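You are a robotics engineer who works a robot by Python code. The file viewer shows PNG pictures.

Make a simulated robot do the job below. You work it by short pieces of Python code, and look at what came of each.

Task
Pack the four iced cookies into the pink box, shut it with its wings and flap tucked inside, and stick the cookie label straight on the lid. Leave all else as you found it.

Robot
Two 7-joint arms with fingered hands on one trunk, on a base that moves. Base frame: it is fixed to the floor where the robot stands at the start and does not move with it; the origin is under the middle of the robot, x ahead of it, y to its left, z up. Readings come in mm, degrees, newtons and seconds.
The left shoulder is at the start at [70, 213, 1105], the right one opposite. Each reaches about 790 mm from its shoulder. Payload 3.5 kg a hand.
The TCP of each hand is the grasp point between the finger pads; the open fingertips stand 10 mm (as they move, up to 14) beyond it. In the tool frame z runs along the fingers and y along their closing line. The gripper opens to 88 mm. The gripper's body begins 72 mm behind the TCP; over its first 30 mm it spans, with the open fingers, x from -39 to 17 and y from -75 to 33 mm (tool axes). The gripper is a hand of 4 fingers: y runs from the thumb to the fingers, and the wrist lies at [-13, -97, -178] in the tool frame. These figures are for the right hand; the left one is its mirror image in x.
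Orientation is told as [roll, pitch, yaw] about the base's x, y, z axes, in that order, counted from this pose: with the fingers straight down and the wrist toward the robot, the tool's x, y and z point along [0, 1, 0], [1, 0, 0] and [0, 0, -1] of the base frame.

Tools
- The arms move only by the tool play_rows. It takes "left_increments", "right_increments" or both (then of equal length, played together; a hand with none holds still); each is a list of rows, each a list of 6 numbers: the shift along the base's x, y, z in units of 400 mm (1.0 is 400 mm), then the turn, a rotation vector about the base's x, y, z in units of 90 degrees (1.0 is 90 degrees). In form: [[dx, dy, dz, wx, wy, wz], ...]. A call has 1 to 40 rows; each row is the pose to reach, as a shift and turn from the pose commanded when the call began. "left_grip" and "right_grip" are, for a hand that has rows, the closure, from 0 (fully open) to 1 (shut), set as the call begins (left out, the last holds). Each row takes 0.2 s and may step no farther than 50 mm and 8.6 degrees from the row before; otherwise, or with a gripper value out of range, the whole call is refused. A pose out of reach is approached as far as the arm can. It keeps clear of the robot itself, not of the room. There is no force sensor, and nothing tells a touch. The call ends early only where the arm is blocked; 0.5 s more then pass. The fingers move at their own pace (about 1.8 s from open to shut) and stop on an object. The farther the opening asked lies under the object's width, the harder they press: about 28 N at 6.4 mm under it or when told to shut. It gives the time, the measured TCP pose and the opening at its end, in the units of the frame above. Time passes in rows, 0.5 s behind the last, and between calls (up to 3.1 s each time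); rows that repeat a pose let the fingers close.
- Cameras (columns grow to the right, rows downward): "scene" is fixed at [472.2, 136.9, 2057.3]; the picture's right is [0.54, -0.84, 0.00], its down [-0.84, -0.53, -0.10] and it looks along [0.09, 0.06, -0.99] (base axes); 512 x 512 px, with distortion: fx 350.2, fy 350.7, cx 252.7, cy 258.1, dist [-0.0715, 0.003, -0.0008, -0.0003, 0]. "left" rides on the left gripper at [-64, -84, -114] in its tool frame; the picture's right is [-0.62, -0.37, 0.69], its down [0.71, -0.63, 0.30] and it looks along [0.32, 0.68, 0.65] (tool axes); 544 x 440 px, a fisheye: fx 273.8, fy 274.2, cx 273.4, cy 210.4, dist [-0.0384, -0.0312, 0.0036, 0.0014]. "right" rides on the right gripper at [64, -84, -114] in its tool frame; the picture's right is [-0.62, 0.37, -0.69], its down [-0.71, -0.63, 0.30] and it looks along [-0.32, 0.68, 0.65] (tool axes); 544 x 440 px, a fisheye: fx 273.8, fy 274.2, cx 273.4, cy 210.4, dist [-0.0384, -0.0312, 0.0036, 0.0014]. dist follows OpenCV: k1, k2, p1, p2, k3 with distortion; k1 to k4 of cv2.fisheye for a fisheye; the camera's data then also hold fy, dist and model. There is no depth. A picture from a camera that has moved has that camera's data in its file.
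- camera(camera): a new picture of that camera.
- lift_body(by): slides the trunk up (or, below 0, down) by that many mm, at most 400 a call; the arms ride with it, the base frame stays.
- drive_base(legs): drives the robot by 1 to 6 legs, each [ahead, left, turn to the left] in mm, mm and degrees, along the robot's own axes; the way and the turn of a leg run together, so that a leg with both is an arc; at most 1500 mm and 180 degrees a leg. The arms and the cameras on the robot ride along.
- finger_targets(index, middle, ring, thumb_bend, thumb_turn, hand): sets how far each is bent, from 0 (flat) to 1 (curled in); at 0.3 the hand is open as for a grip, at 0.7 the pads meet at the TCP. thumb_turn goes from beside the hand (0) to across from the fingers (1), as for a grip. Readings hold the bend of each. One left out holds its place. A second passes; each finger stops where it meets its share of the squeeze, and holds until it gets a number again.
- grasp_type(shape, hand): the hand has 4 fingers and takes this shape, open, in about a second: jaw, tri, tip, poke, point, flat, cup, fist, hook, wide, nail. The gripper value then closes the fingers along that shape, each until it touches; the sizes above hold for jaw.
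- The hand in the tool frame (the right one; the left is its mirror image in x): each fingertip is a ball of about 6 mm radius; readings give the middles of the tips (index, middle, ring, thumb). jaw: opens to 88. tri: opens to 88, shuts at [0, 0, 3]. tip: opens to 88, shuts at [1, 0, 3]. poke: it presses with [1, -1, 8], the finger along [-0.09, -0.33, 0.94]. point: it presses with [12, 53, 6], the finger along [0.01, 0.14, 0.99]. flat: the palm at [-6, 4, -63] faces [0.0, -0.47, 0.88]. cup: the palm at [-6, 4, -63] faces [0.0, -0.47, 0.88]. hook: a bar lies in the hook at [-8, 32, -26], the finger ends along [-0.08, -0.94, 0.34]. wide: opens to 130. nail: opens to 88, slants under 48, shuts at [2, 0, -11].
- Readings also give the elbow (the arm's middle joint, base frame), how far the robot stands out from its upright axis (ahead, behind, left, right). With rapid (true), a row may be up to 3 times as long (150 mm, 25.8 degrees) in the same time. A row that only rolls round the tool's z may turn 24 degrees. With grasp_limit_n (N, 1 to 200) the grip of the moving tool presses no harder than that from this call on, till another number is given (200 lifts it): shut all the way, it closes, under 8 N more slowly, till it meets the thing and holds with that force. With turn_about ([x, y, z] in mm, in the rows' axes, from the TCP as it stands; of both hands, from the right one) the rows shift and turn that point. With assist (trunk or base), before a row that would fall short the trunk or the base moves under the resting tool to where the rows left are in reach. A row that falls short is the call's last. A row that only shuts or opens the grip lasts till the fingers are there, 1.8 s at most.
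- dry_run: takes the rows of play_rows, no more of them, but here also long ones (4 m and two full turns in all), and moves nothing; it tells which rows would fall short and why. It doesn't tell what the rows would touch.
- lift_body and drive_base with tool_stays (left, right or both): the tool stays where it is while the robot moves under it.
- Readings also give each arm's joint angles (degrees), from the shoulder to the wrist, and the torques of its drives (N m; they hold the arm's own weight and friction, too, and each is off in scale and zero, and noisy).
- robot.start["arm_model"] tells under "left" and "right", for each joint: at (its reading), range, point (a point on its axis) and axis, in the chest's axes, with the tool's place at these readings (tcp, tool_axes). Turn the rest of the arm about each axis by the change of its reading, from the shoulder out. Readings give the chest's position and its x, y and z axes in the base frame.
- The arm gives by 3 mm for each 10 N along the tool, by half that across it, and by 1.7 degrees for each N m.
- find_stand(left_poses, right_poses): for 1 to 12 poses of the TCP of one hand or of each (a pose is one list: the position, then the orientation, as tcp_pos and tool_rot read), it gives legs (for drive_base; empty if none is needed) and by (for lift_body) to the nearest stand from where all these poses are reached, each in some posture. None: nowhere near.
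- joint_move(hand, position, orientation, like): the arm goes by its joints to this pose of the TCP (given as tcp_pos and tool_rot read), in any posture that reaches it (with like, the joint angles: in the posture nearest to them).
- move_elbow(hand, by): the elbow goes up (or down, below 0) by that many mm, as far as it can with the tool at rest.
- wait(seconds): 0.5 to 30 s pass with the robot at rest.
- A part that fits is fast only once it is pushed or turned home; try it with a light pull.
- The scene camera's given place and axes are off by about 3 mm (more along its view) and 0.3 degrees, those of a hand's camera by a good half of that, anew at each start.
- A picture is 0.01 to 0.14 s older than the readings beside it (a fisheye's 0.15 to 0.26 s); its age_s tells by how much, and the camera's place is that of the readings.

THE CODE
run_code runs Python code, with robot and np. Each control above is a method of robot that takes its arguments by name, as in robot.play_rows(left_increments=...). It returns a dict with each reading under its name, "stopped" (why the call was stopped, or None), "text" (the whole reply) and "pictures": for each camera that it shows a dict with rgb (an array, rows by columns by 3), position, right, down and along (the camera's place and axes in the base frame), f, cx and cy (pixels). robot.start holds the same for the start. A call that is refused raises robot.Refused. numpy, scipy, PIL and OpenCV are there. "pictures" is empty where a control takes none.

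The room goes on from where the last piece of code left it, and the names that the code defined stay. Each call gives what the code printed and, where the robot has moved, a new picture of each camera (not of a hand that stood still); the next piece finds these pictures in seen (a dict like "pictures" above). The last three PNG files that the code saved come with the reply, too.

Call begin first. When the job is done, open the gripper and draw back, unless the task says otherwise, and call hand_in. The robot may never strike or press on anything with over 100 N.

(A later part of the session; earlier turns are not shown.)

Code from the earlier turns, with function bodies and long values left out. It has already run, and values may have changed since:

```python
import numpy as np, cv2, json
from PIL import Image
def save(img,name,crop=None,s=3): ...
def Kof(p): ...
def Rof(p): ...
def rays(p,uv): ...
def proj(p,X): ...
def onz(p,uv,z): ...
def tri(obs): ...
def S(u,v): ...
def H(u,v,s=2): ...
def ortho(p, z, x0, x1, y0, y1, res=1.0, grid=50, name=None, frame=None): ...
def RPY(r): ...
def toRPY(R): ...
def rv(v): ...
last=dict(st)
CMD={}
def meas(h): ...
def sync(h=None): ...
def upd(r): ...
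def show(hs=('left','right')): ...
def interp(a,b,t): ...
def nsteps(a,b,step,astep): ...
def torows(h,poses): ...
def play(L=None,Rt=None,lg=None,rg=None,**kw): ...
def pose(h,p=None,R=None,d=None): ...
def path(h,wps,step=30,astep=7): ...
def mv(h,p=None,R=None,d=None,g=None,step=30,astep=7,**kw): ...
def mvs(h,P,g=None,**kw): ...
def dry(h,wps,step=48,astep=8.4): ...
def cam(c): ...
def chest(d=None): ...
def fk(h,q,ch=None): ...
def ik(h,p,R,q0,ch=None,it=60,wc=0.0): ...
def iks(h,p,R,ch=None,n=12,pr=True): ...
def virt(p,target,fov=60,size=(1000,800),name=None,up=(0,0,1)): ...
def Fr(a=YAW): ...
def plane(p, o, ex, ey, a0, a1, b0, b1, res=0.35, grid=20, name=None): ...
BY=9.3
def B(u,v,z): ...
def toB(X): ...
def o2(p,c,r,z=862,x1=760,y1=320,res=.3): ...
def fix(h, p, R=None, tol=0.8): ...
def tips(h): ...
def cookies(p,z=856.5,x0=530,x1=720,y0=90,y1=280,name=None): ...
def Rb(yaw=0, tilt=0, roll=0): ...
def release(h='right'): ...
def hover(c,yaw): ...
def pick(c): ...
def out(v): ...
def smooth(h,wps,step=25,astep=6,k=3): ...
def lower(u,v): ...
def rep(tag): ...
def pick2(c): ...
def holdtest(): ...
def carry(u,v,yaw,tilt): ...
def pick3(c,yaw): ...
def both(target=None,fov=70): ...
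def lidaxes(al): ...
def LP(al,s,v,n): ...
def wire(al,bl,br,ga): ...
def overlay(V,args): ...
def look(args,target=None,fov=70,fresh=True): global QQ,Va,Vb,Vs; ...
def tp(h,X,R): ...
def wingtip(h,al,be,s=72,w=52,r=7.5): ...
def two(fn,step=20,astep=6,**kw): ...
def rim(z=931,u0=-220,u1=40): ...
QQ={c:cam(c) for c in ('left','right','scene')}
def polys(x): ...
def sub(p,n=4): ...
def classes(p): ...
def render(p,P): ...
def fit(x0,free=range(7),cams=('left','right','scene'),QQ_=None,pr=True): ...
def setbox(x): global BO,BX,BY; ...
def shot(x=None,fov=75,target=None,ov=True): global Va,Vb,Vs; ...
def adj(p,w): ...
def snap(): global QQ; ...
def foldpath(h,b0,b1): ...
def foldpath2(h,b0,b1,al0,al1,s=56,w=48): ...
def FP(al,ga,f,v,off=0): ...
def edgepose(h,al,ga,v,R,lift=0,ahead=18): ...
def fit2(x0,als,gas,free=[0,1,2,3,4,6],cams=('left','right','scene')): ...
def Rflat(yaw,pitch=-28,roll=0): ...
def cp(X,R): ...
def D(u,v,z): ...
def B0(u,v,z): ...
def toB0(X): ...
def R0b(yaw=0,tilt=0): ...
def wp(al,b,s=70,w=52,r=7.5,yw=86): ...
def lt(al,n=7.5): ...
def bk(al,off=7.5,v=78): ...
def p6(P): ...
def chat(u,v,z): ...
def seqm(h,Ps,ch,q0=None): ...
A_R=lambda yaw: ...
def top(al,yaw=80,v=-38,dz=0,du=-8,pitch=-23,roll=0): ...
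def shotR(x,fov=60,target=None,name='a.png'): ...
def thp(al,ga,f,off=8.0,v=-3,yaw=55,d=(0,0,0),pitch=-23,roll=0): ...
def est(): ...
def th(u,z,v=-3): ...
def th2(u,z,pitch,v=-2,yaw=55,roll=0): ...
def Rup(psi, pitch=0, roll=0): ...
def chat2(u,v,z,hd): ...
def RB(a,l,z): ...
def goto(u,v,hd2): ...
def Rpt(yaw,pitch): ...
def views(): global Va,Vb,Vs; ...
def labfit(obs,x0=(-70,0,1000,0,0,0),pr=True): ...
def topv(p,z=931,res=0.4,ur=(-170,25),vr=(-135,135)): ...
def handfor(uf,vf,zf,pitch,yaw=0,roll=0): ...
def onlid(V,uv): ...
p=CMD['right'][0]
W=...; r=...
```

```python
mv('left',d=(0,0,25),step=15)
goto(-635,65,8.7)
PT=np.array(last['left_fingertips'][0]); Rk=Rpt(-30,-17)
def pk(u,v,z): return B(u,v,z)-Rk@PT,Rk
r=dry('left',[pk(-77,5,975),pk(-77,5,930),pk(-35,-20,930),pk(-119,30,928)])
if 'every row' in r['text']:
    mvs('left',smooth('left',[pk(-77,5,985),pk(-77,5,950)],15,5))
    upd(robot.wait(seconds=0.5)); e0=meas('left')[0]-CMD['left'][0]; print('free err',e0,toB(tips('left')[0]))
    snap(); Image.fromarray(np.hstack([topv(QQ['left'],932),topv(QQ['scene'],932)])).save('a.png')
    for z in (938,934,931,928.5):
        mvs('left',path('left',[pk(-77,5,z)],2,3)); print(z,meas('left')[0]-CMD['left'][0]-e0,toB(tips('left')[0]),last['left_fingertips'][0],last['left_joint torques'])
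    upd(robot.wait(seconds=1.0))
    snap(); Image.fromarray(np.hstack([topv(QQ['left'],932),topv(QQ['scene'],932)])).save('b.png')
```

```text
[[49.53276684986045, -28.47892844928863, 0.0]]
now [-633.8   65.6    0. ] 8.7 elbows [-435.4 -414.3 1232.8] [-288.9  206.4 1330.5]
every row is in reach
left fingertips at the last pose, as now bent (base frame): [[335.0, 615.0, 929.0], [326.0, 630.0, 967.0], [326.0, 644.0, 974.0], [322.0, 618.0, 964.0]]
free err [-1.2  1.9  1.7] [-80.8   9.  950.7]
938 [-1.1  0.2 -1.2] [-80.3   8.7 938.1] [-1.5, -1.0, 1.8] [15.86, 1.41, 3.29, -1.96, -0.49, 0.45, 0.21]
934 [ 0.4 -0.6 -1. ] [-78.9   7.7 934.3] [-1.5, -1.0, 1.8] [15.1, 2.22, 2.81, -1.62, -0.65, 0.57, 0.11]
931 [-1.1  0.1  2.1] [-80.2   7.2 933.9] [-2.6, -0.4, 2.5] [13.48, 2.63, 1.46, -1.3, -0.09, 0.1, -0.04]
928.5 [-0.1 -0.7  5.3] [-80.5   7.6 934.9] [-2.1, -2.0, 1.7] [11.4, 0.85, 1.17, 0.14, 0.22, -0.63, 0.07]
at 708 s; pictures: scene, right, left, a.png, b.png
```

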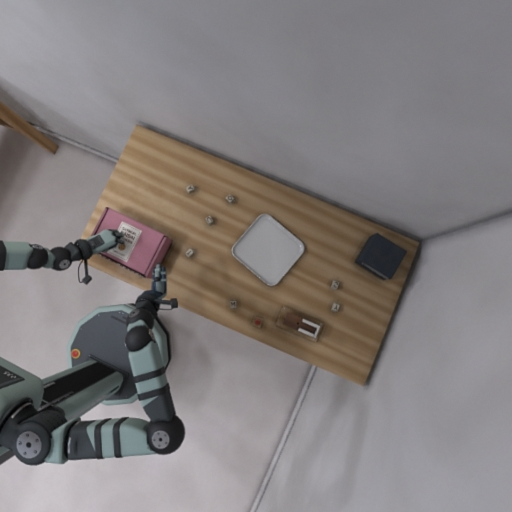

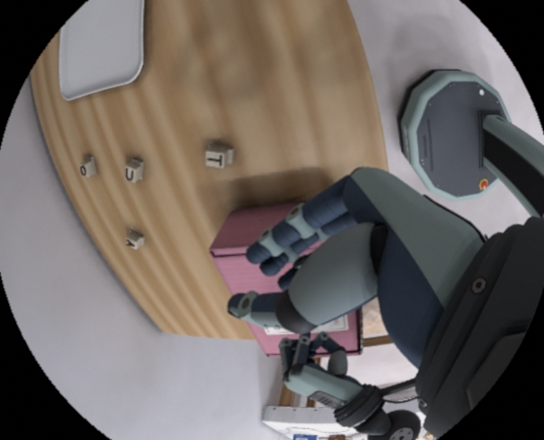

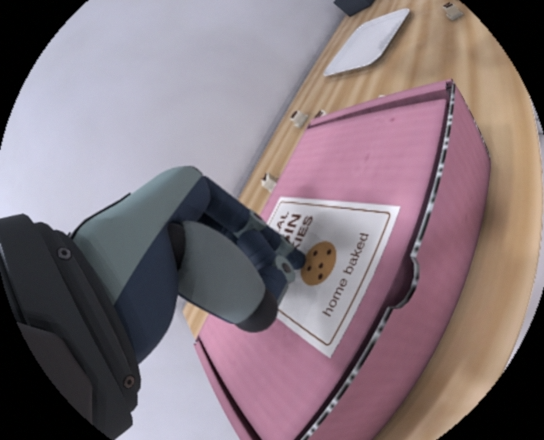

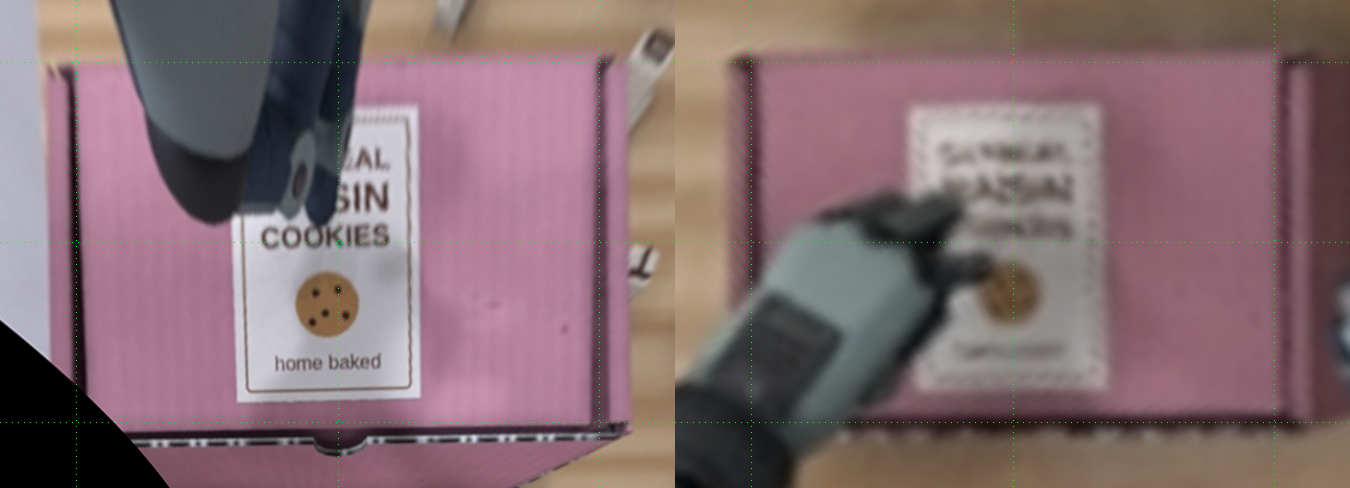

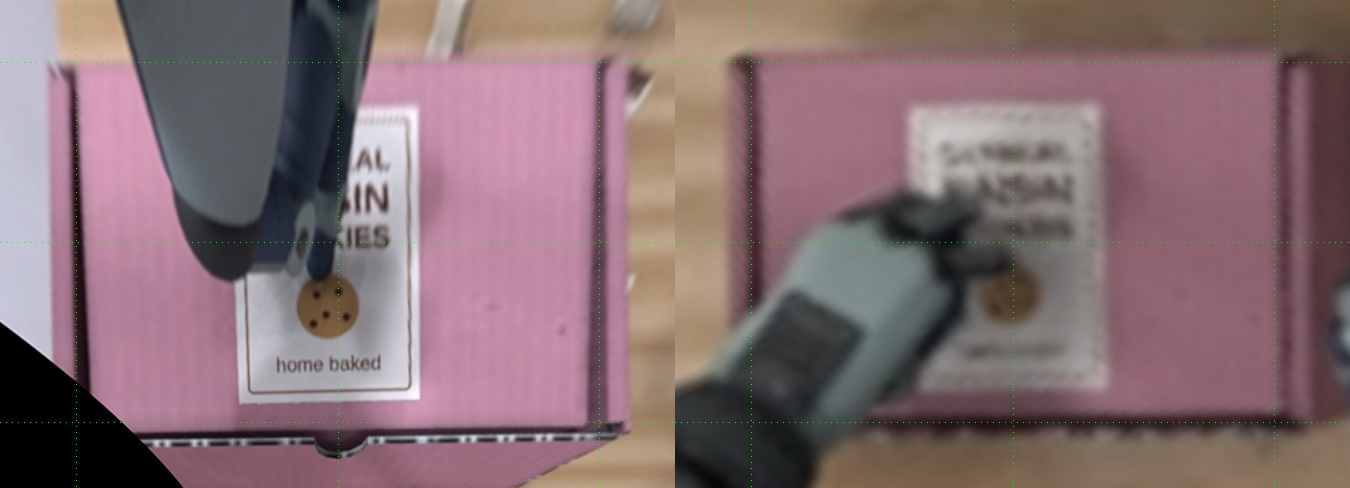

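```python
def zc(u): return 934.3+(u+80)*0.035
mvs('left',path('left',[pk(-77,5,946)],4,3))
spots=[(-30,30),(-30,3),(-30,-23),(-75,-23),(-119,-23),(-119,3),(-119,30),(-75,30)]
for u,v in spots:
    P=path('left',[pk(u,v,zc(u)+11)],15,3); P+=[pk(u,v,zc(u)+dz) for dz in (11,6,2,-1,-3.5,-6,-6,-6,-6)]
    mvs('left',P); print((u,v),toB(tips('left')[0]),'dz',round(meas('left')[0][2]-CMD['left'][0][2],1),last['left_joint torques'][0])
    mvs('left',[pk(u,v,zc(u)+dz) for dz in (-2,3,11)])
mvs('left',smooth('left',[pk(-75,30,975),tp('left',B(-43,27,1010),Rpt(-48,19))],15,5))
views(); Image.fromarray(np.hstack([topv(QQ['left'],931),topv(QQ['scene'],931)])).save('c.png')
```

```text
(-30, 30) [-31.2  31.6 935.3] dz 5.9 12.03
(-30, 3) [-32.3   6.4 936.9] dz 7.4 11.86
(-30, -23) [-31.7 -21.2 935.4] dz 6.2 12.07
(-75, -23) [-78.  -21.8 934.6] dz 6.9 11.73
(-119, -23) [-120.6  -21.3  933.2] dz 7.4 11.43
(-119, 3) [-123.8    6.2  932.8] dz 7.1 10.62
(-119, 30) [-123.6   32.1  932. ] dz 6.7 10.19
(-75, 30) [-78.   33.4 934.9] dz 6.2 11.11
at 744 s; pictures: scene, left, a.png, b.png, c.png
```

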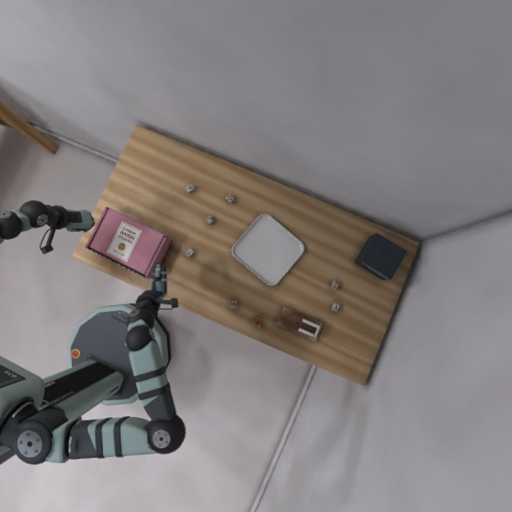

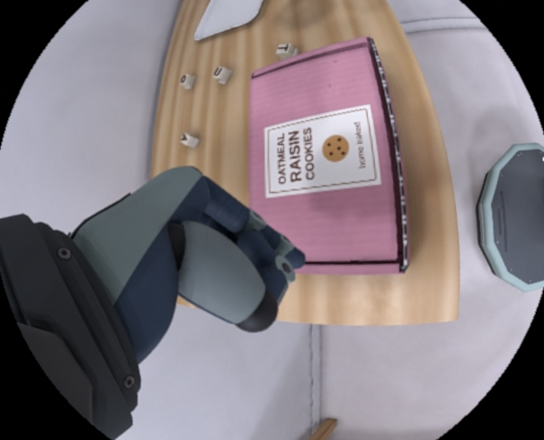

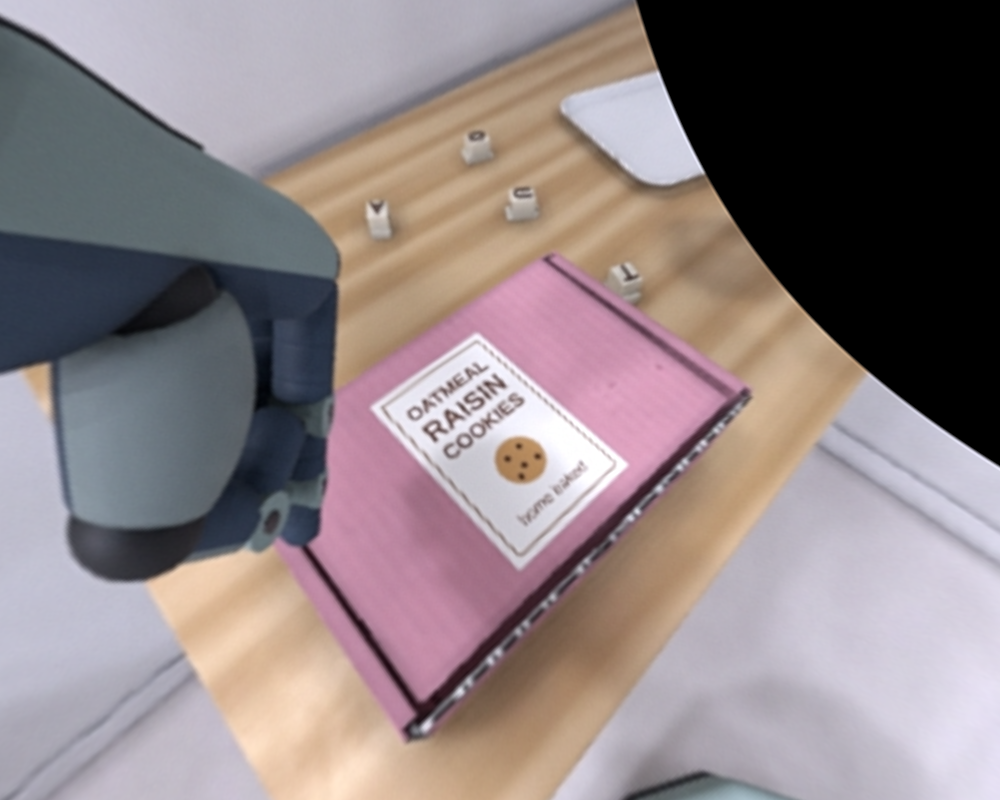

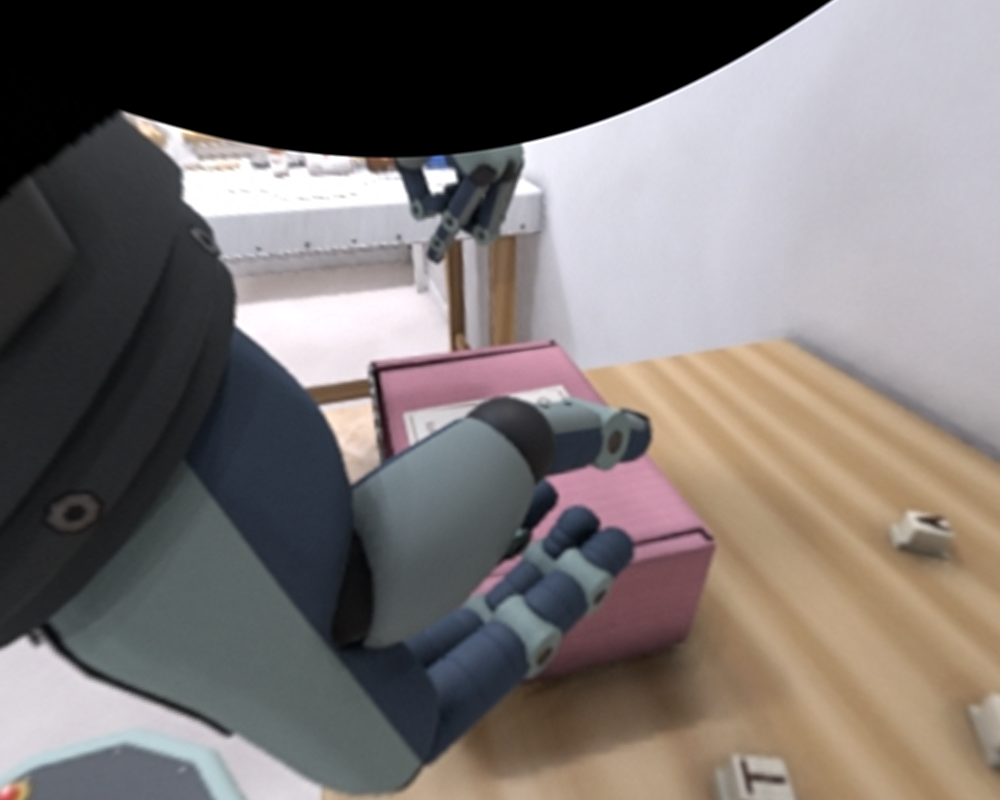

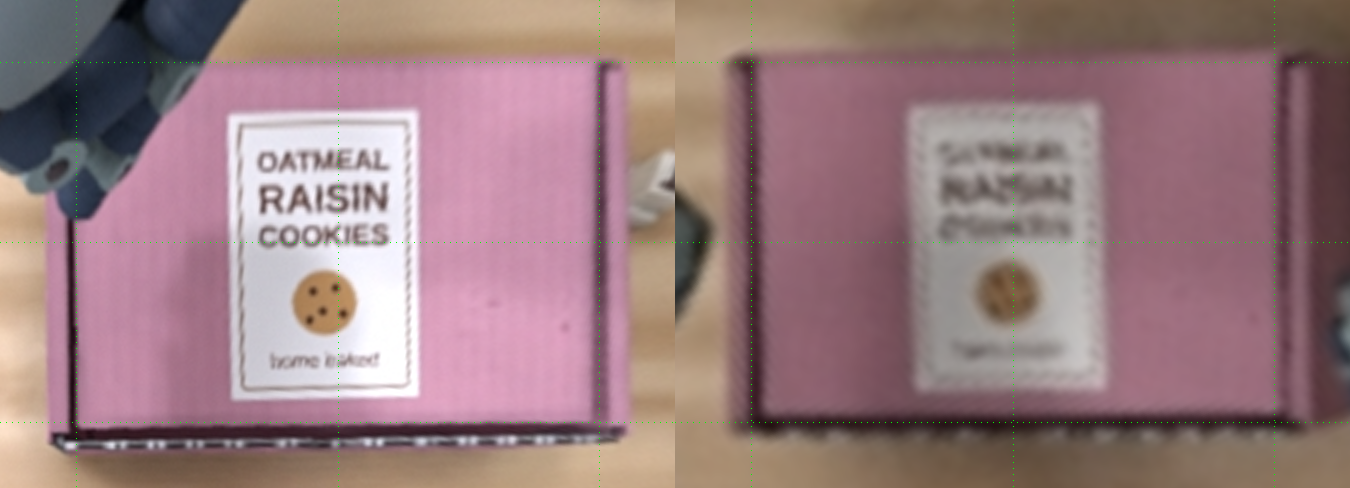

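```python
before=topv(QQ['scene'],931)
mvs('left',smooth('left',[pk(-75,10,985),pk(-75,4,946)],15,5))
mvs('left',[pk(-75,4,zc(-75)+dz) for dz in (6,2,-1,-4,-6.5,-9)]+[pk(-75,4,zc(-75)-9)]*6); print(toB(tips('left')[0]),last['left_joint torques'][0])
mvs('left',[pk(-75,4,zc(-75)+dz) for dz in (-6,-3.5,-3.5)]); print(toB(tips('left')[0]),last['left_joint torques'][0])
mvs('left',[pk(-75+k*0.8,4-k*0.9,zc(-75)-3.5) for k in range(1,11)]); print(toB(tips('left')[0]),last['left_joint torques'][0])
mvs('left',[pk(-67,-5,zc(-75)+dz) for dz in (0,4,11)])
mvs('left',smooth('left',[pk(-75,20,975),tp('left',B(-43,27,1010),Rpt(-48,19))],15,5))
views(); Image.fromarray(np.hstack([before,topv(QQ['scene'],931)])).save('b.png'); Image.fromarray(topv(QQ['left'],931,res=0.25)).save('c.png')
```

```text
[-76.5   5.7 933.5] 8.07
[-75.5   5.7 934. ] 13.44
[-67.9  -4.2 934.4] 12.84
at 759 s; pictures: scene, a.png, b.png, c.png
```

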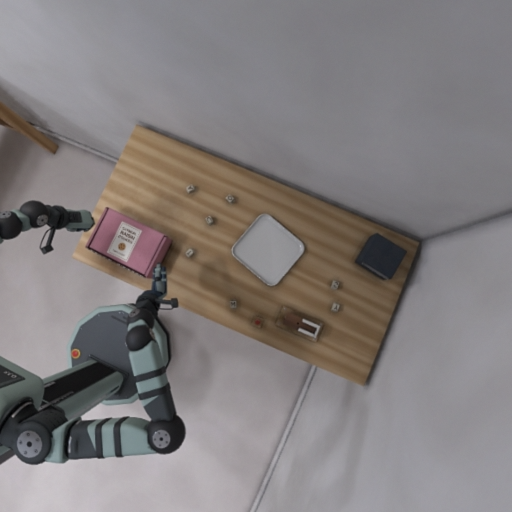

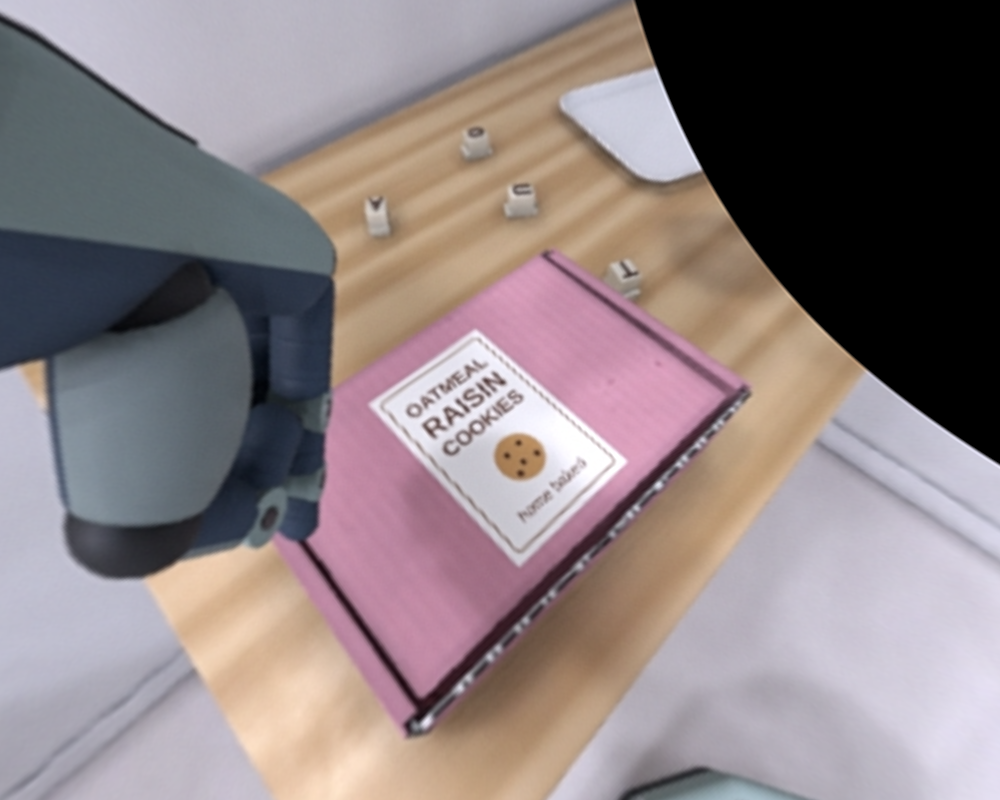

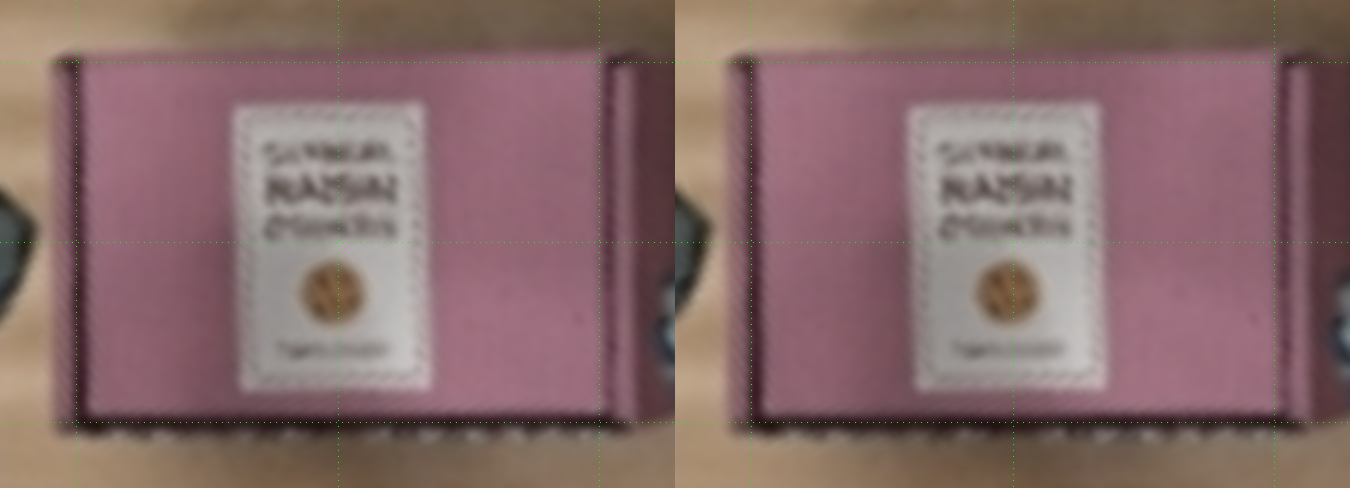

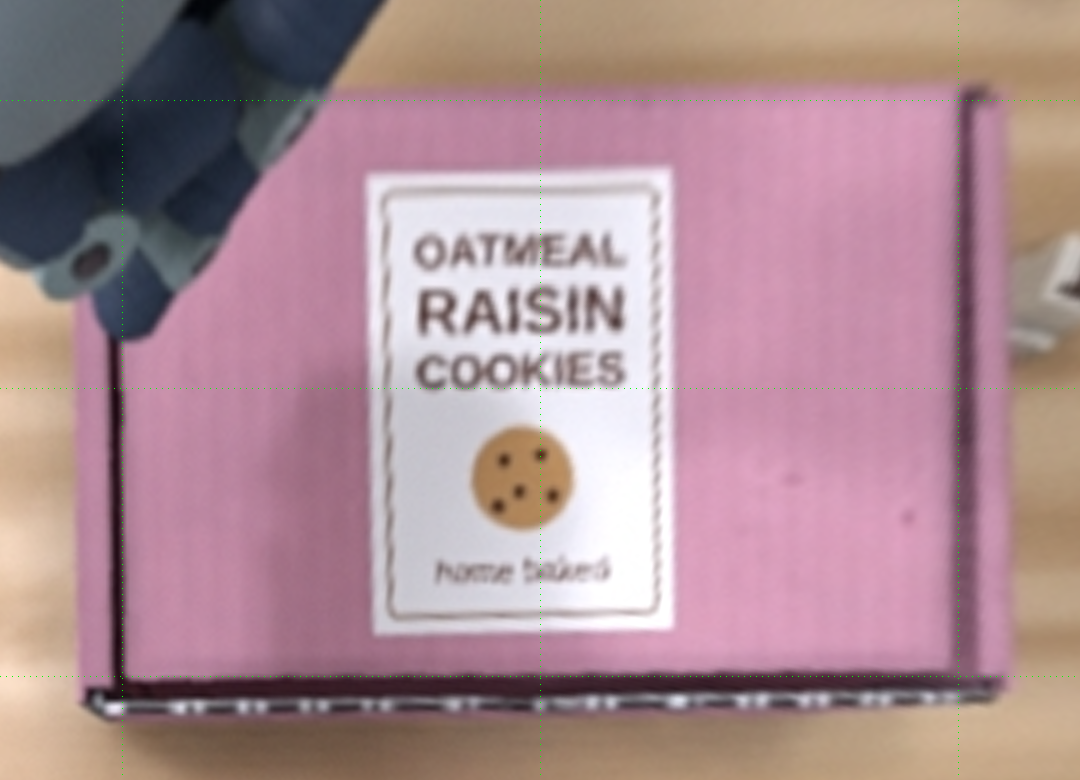

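```python
play(L=path('left',[pose('left',d=(0,0,50))],20),Rt=path('right',[pose('right',d=(0,0,40))],20))
upd(robot.grasp_type(shape='jaw',hand='left')); upd(robot.grasp_type(shape='jaw',hand='right'))
play(L=[CMD['left']]*3,Rt=[CMD['right']]*3,lg=0,rg=0,grasp_limit_n=200)
upd(robot.drive_base(legs=[[-170,0,0]])); sync()
upd(robot.wait(seconds=8)); snap(); show()
S0=robot.start['pictures']['scene']; S1=cam('scene')
a=S0['rgb'][110:400,55:440]; b=S1['rgb'][110:400,55:440]
Image.fromarray(np.vstack([a,b])).resize((385*2,290*4),Image.BICUBIC).save('a.png')
virt(QQ['right'],B(-72,0,915),55,size=(1000,700),name='b.png'); virt(QQ['left'],B(-72,0,915),55,size=(1000,700),name='c.png');
```

```text
left [ 189.4  658.7 1068.6] [  0.1  18.8 -41.7] w 82.2 err [ 1.8 -1.2 -0.9] elbow [-73.1, 785.0, 1407.4] q [130.0, -1.9, 31.0, 78.1, 16.4, -37.9, -43.2]
right [ 219.9  385.8 1061.7] [   0.6   75.  -148.3] w 83.1 err [ 0.8  1.  -1.4] elbow [-78.2, 113.9, 1250.3] q [94.7, 68.0, 90.3, 118.4, 59.1, 13.8, 114.4]
at 772 s; pictures: scene, right, left, a.png, b.png, c.png
```

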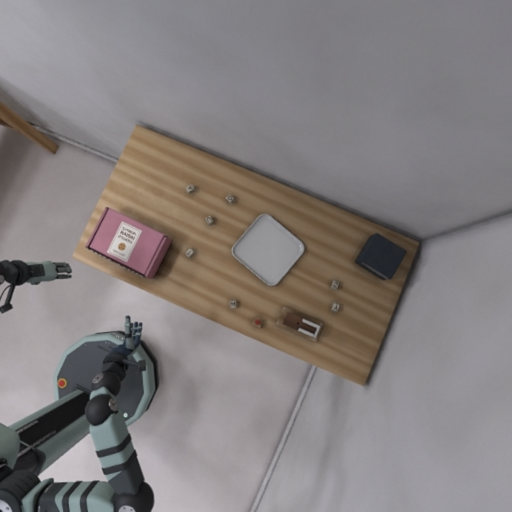

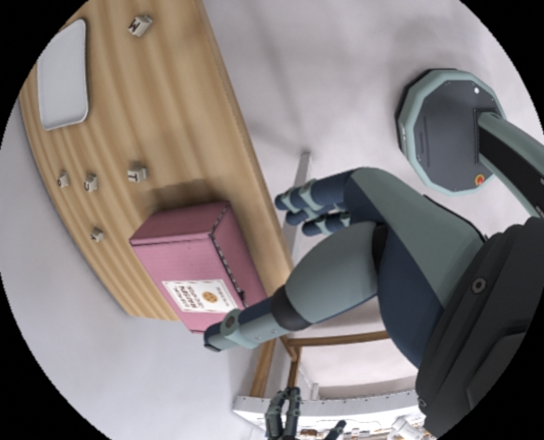

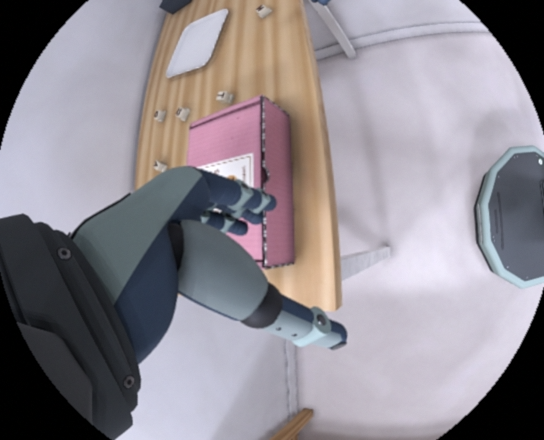

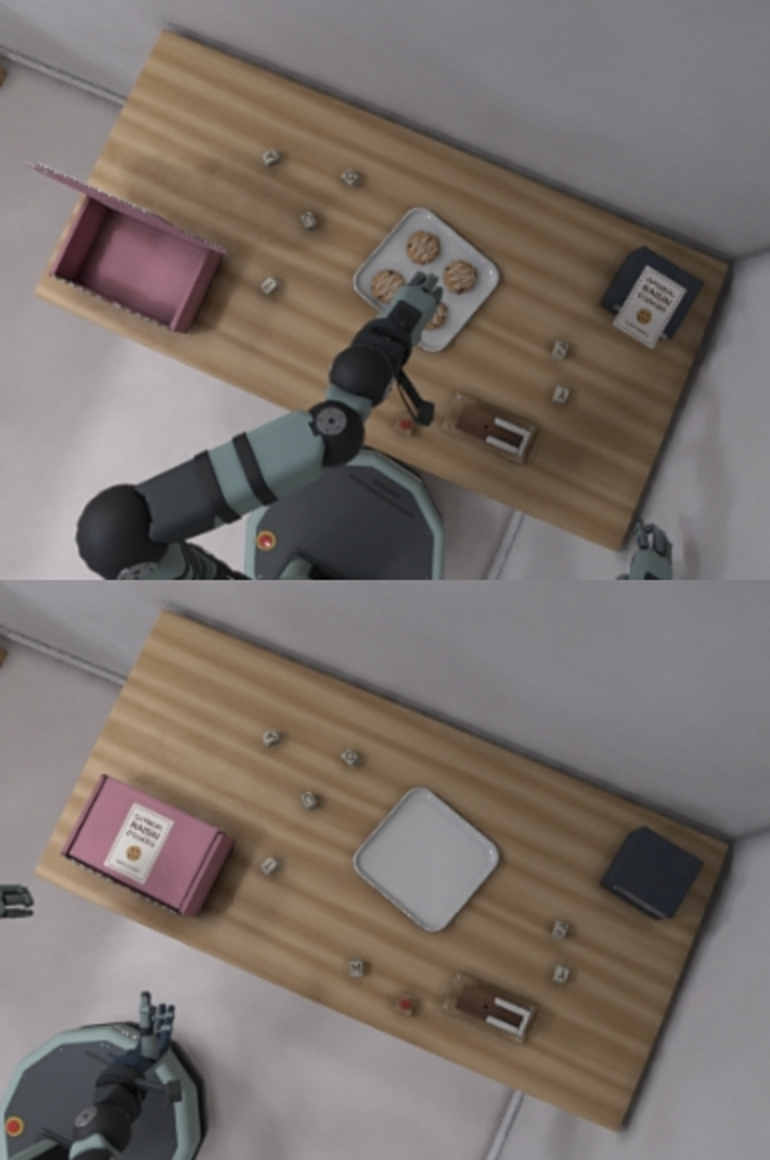

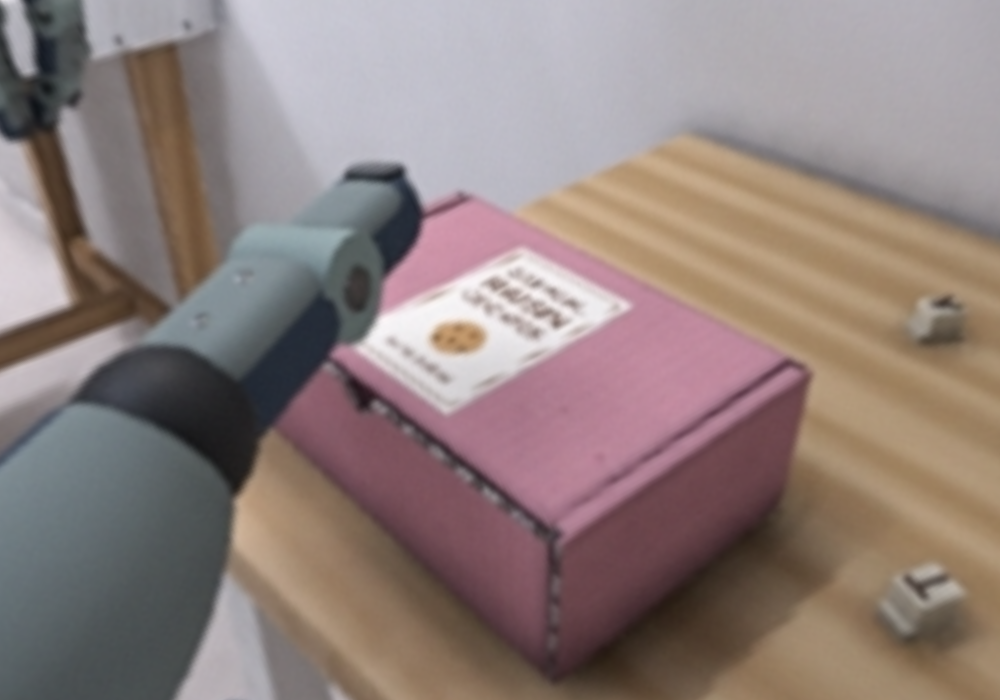

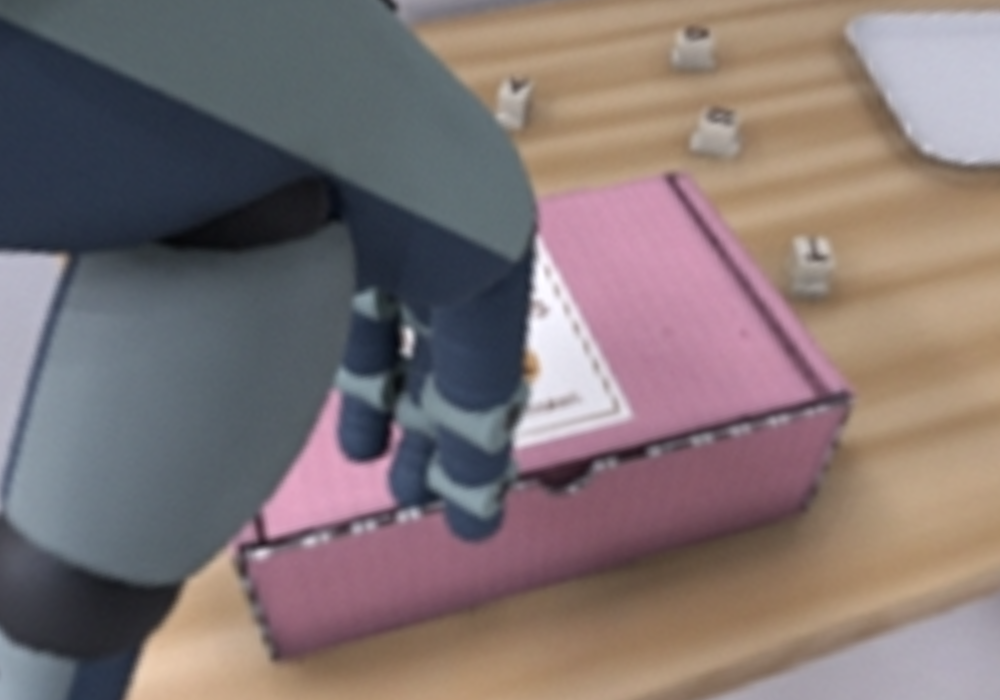

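Request:
hand_in()

```text
Handed in.
```

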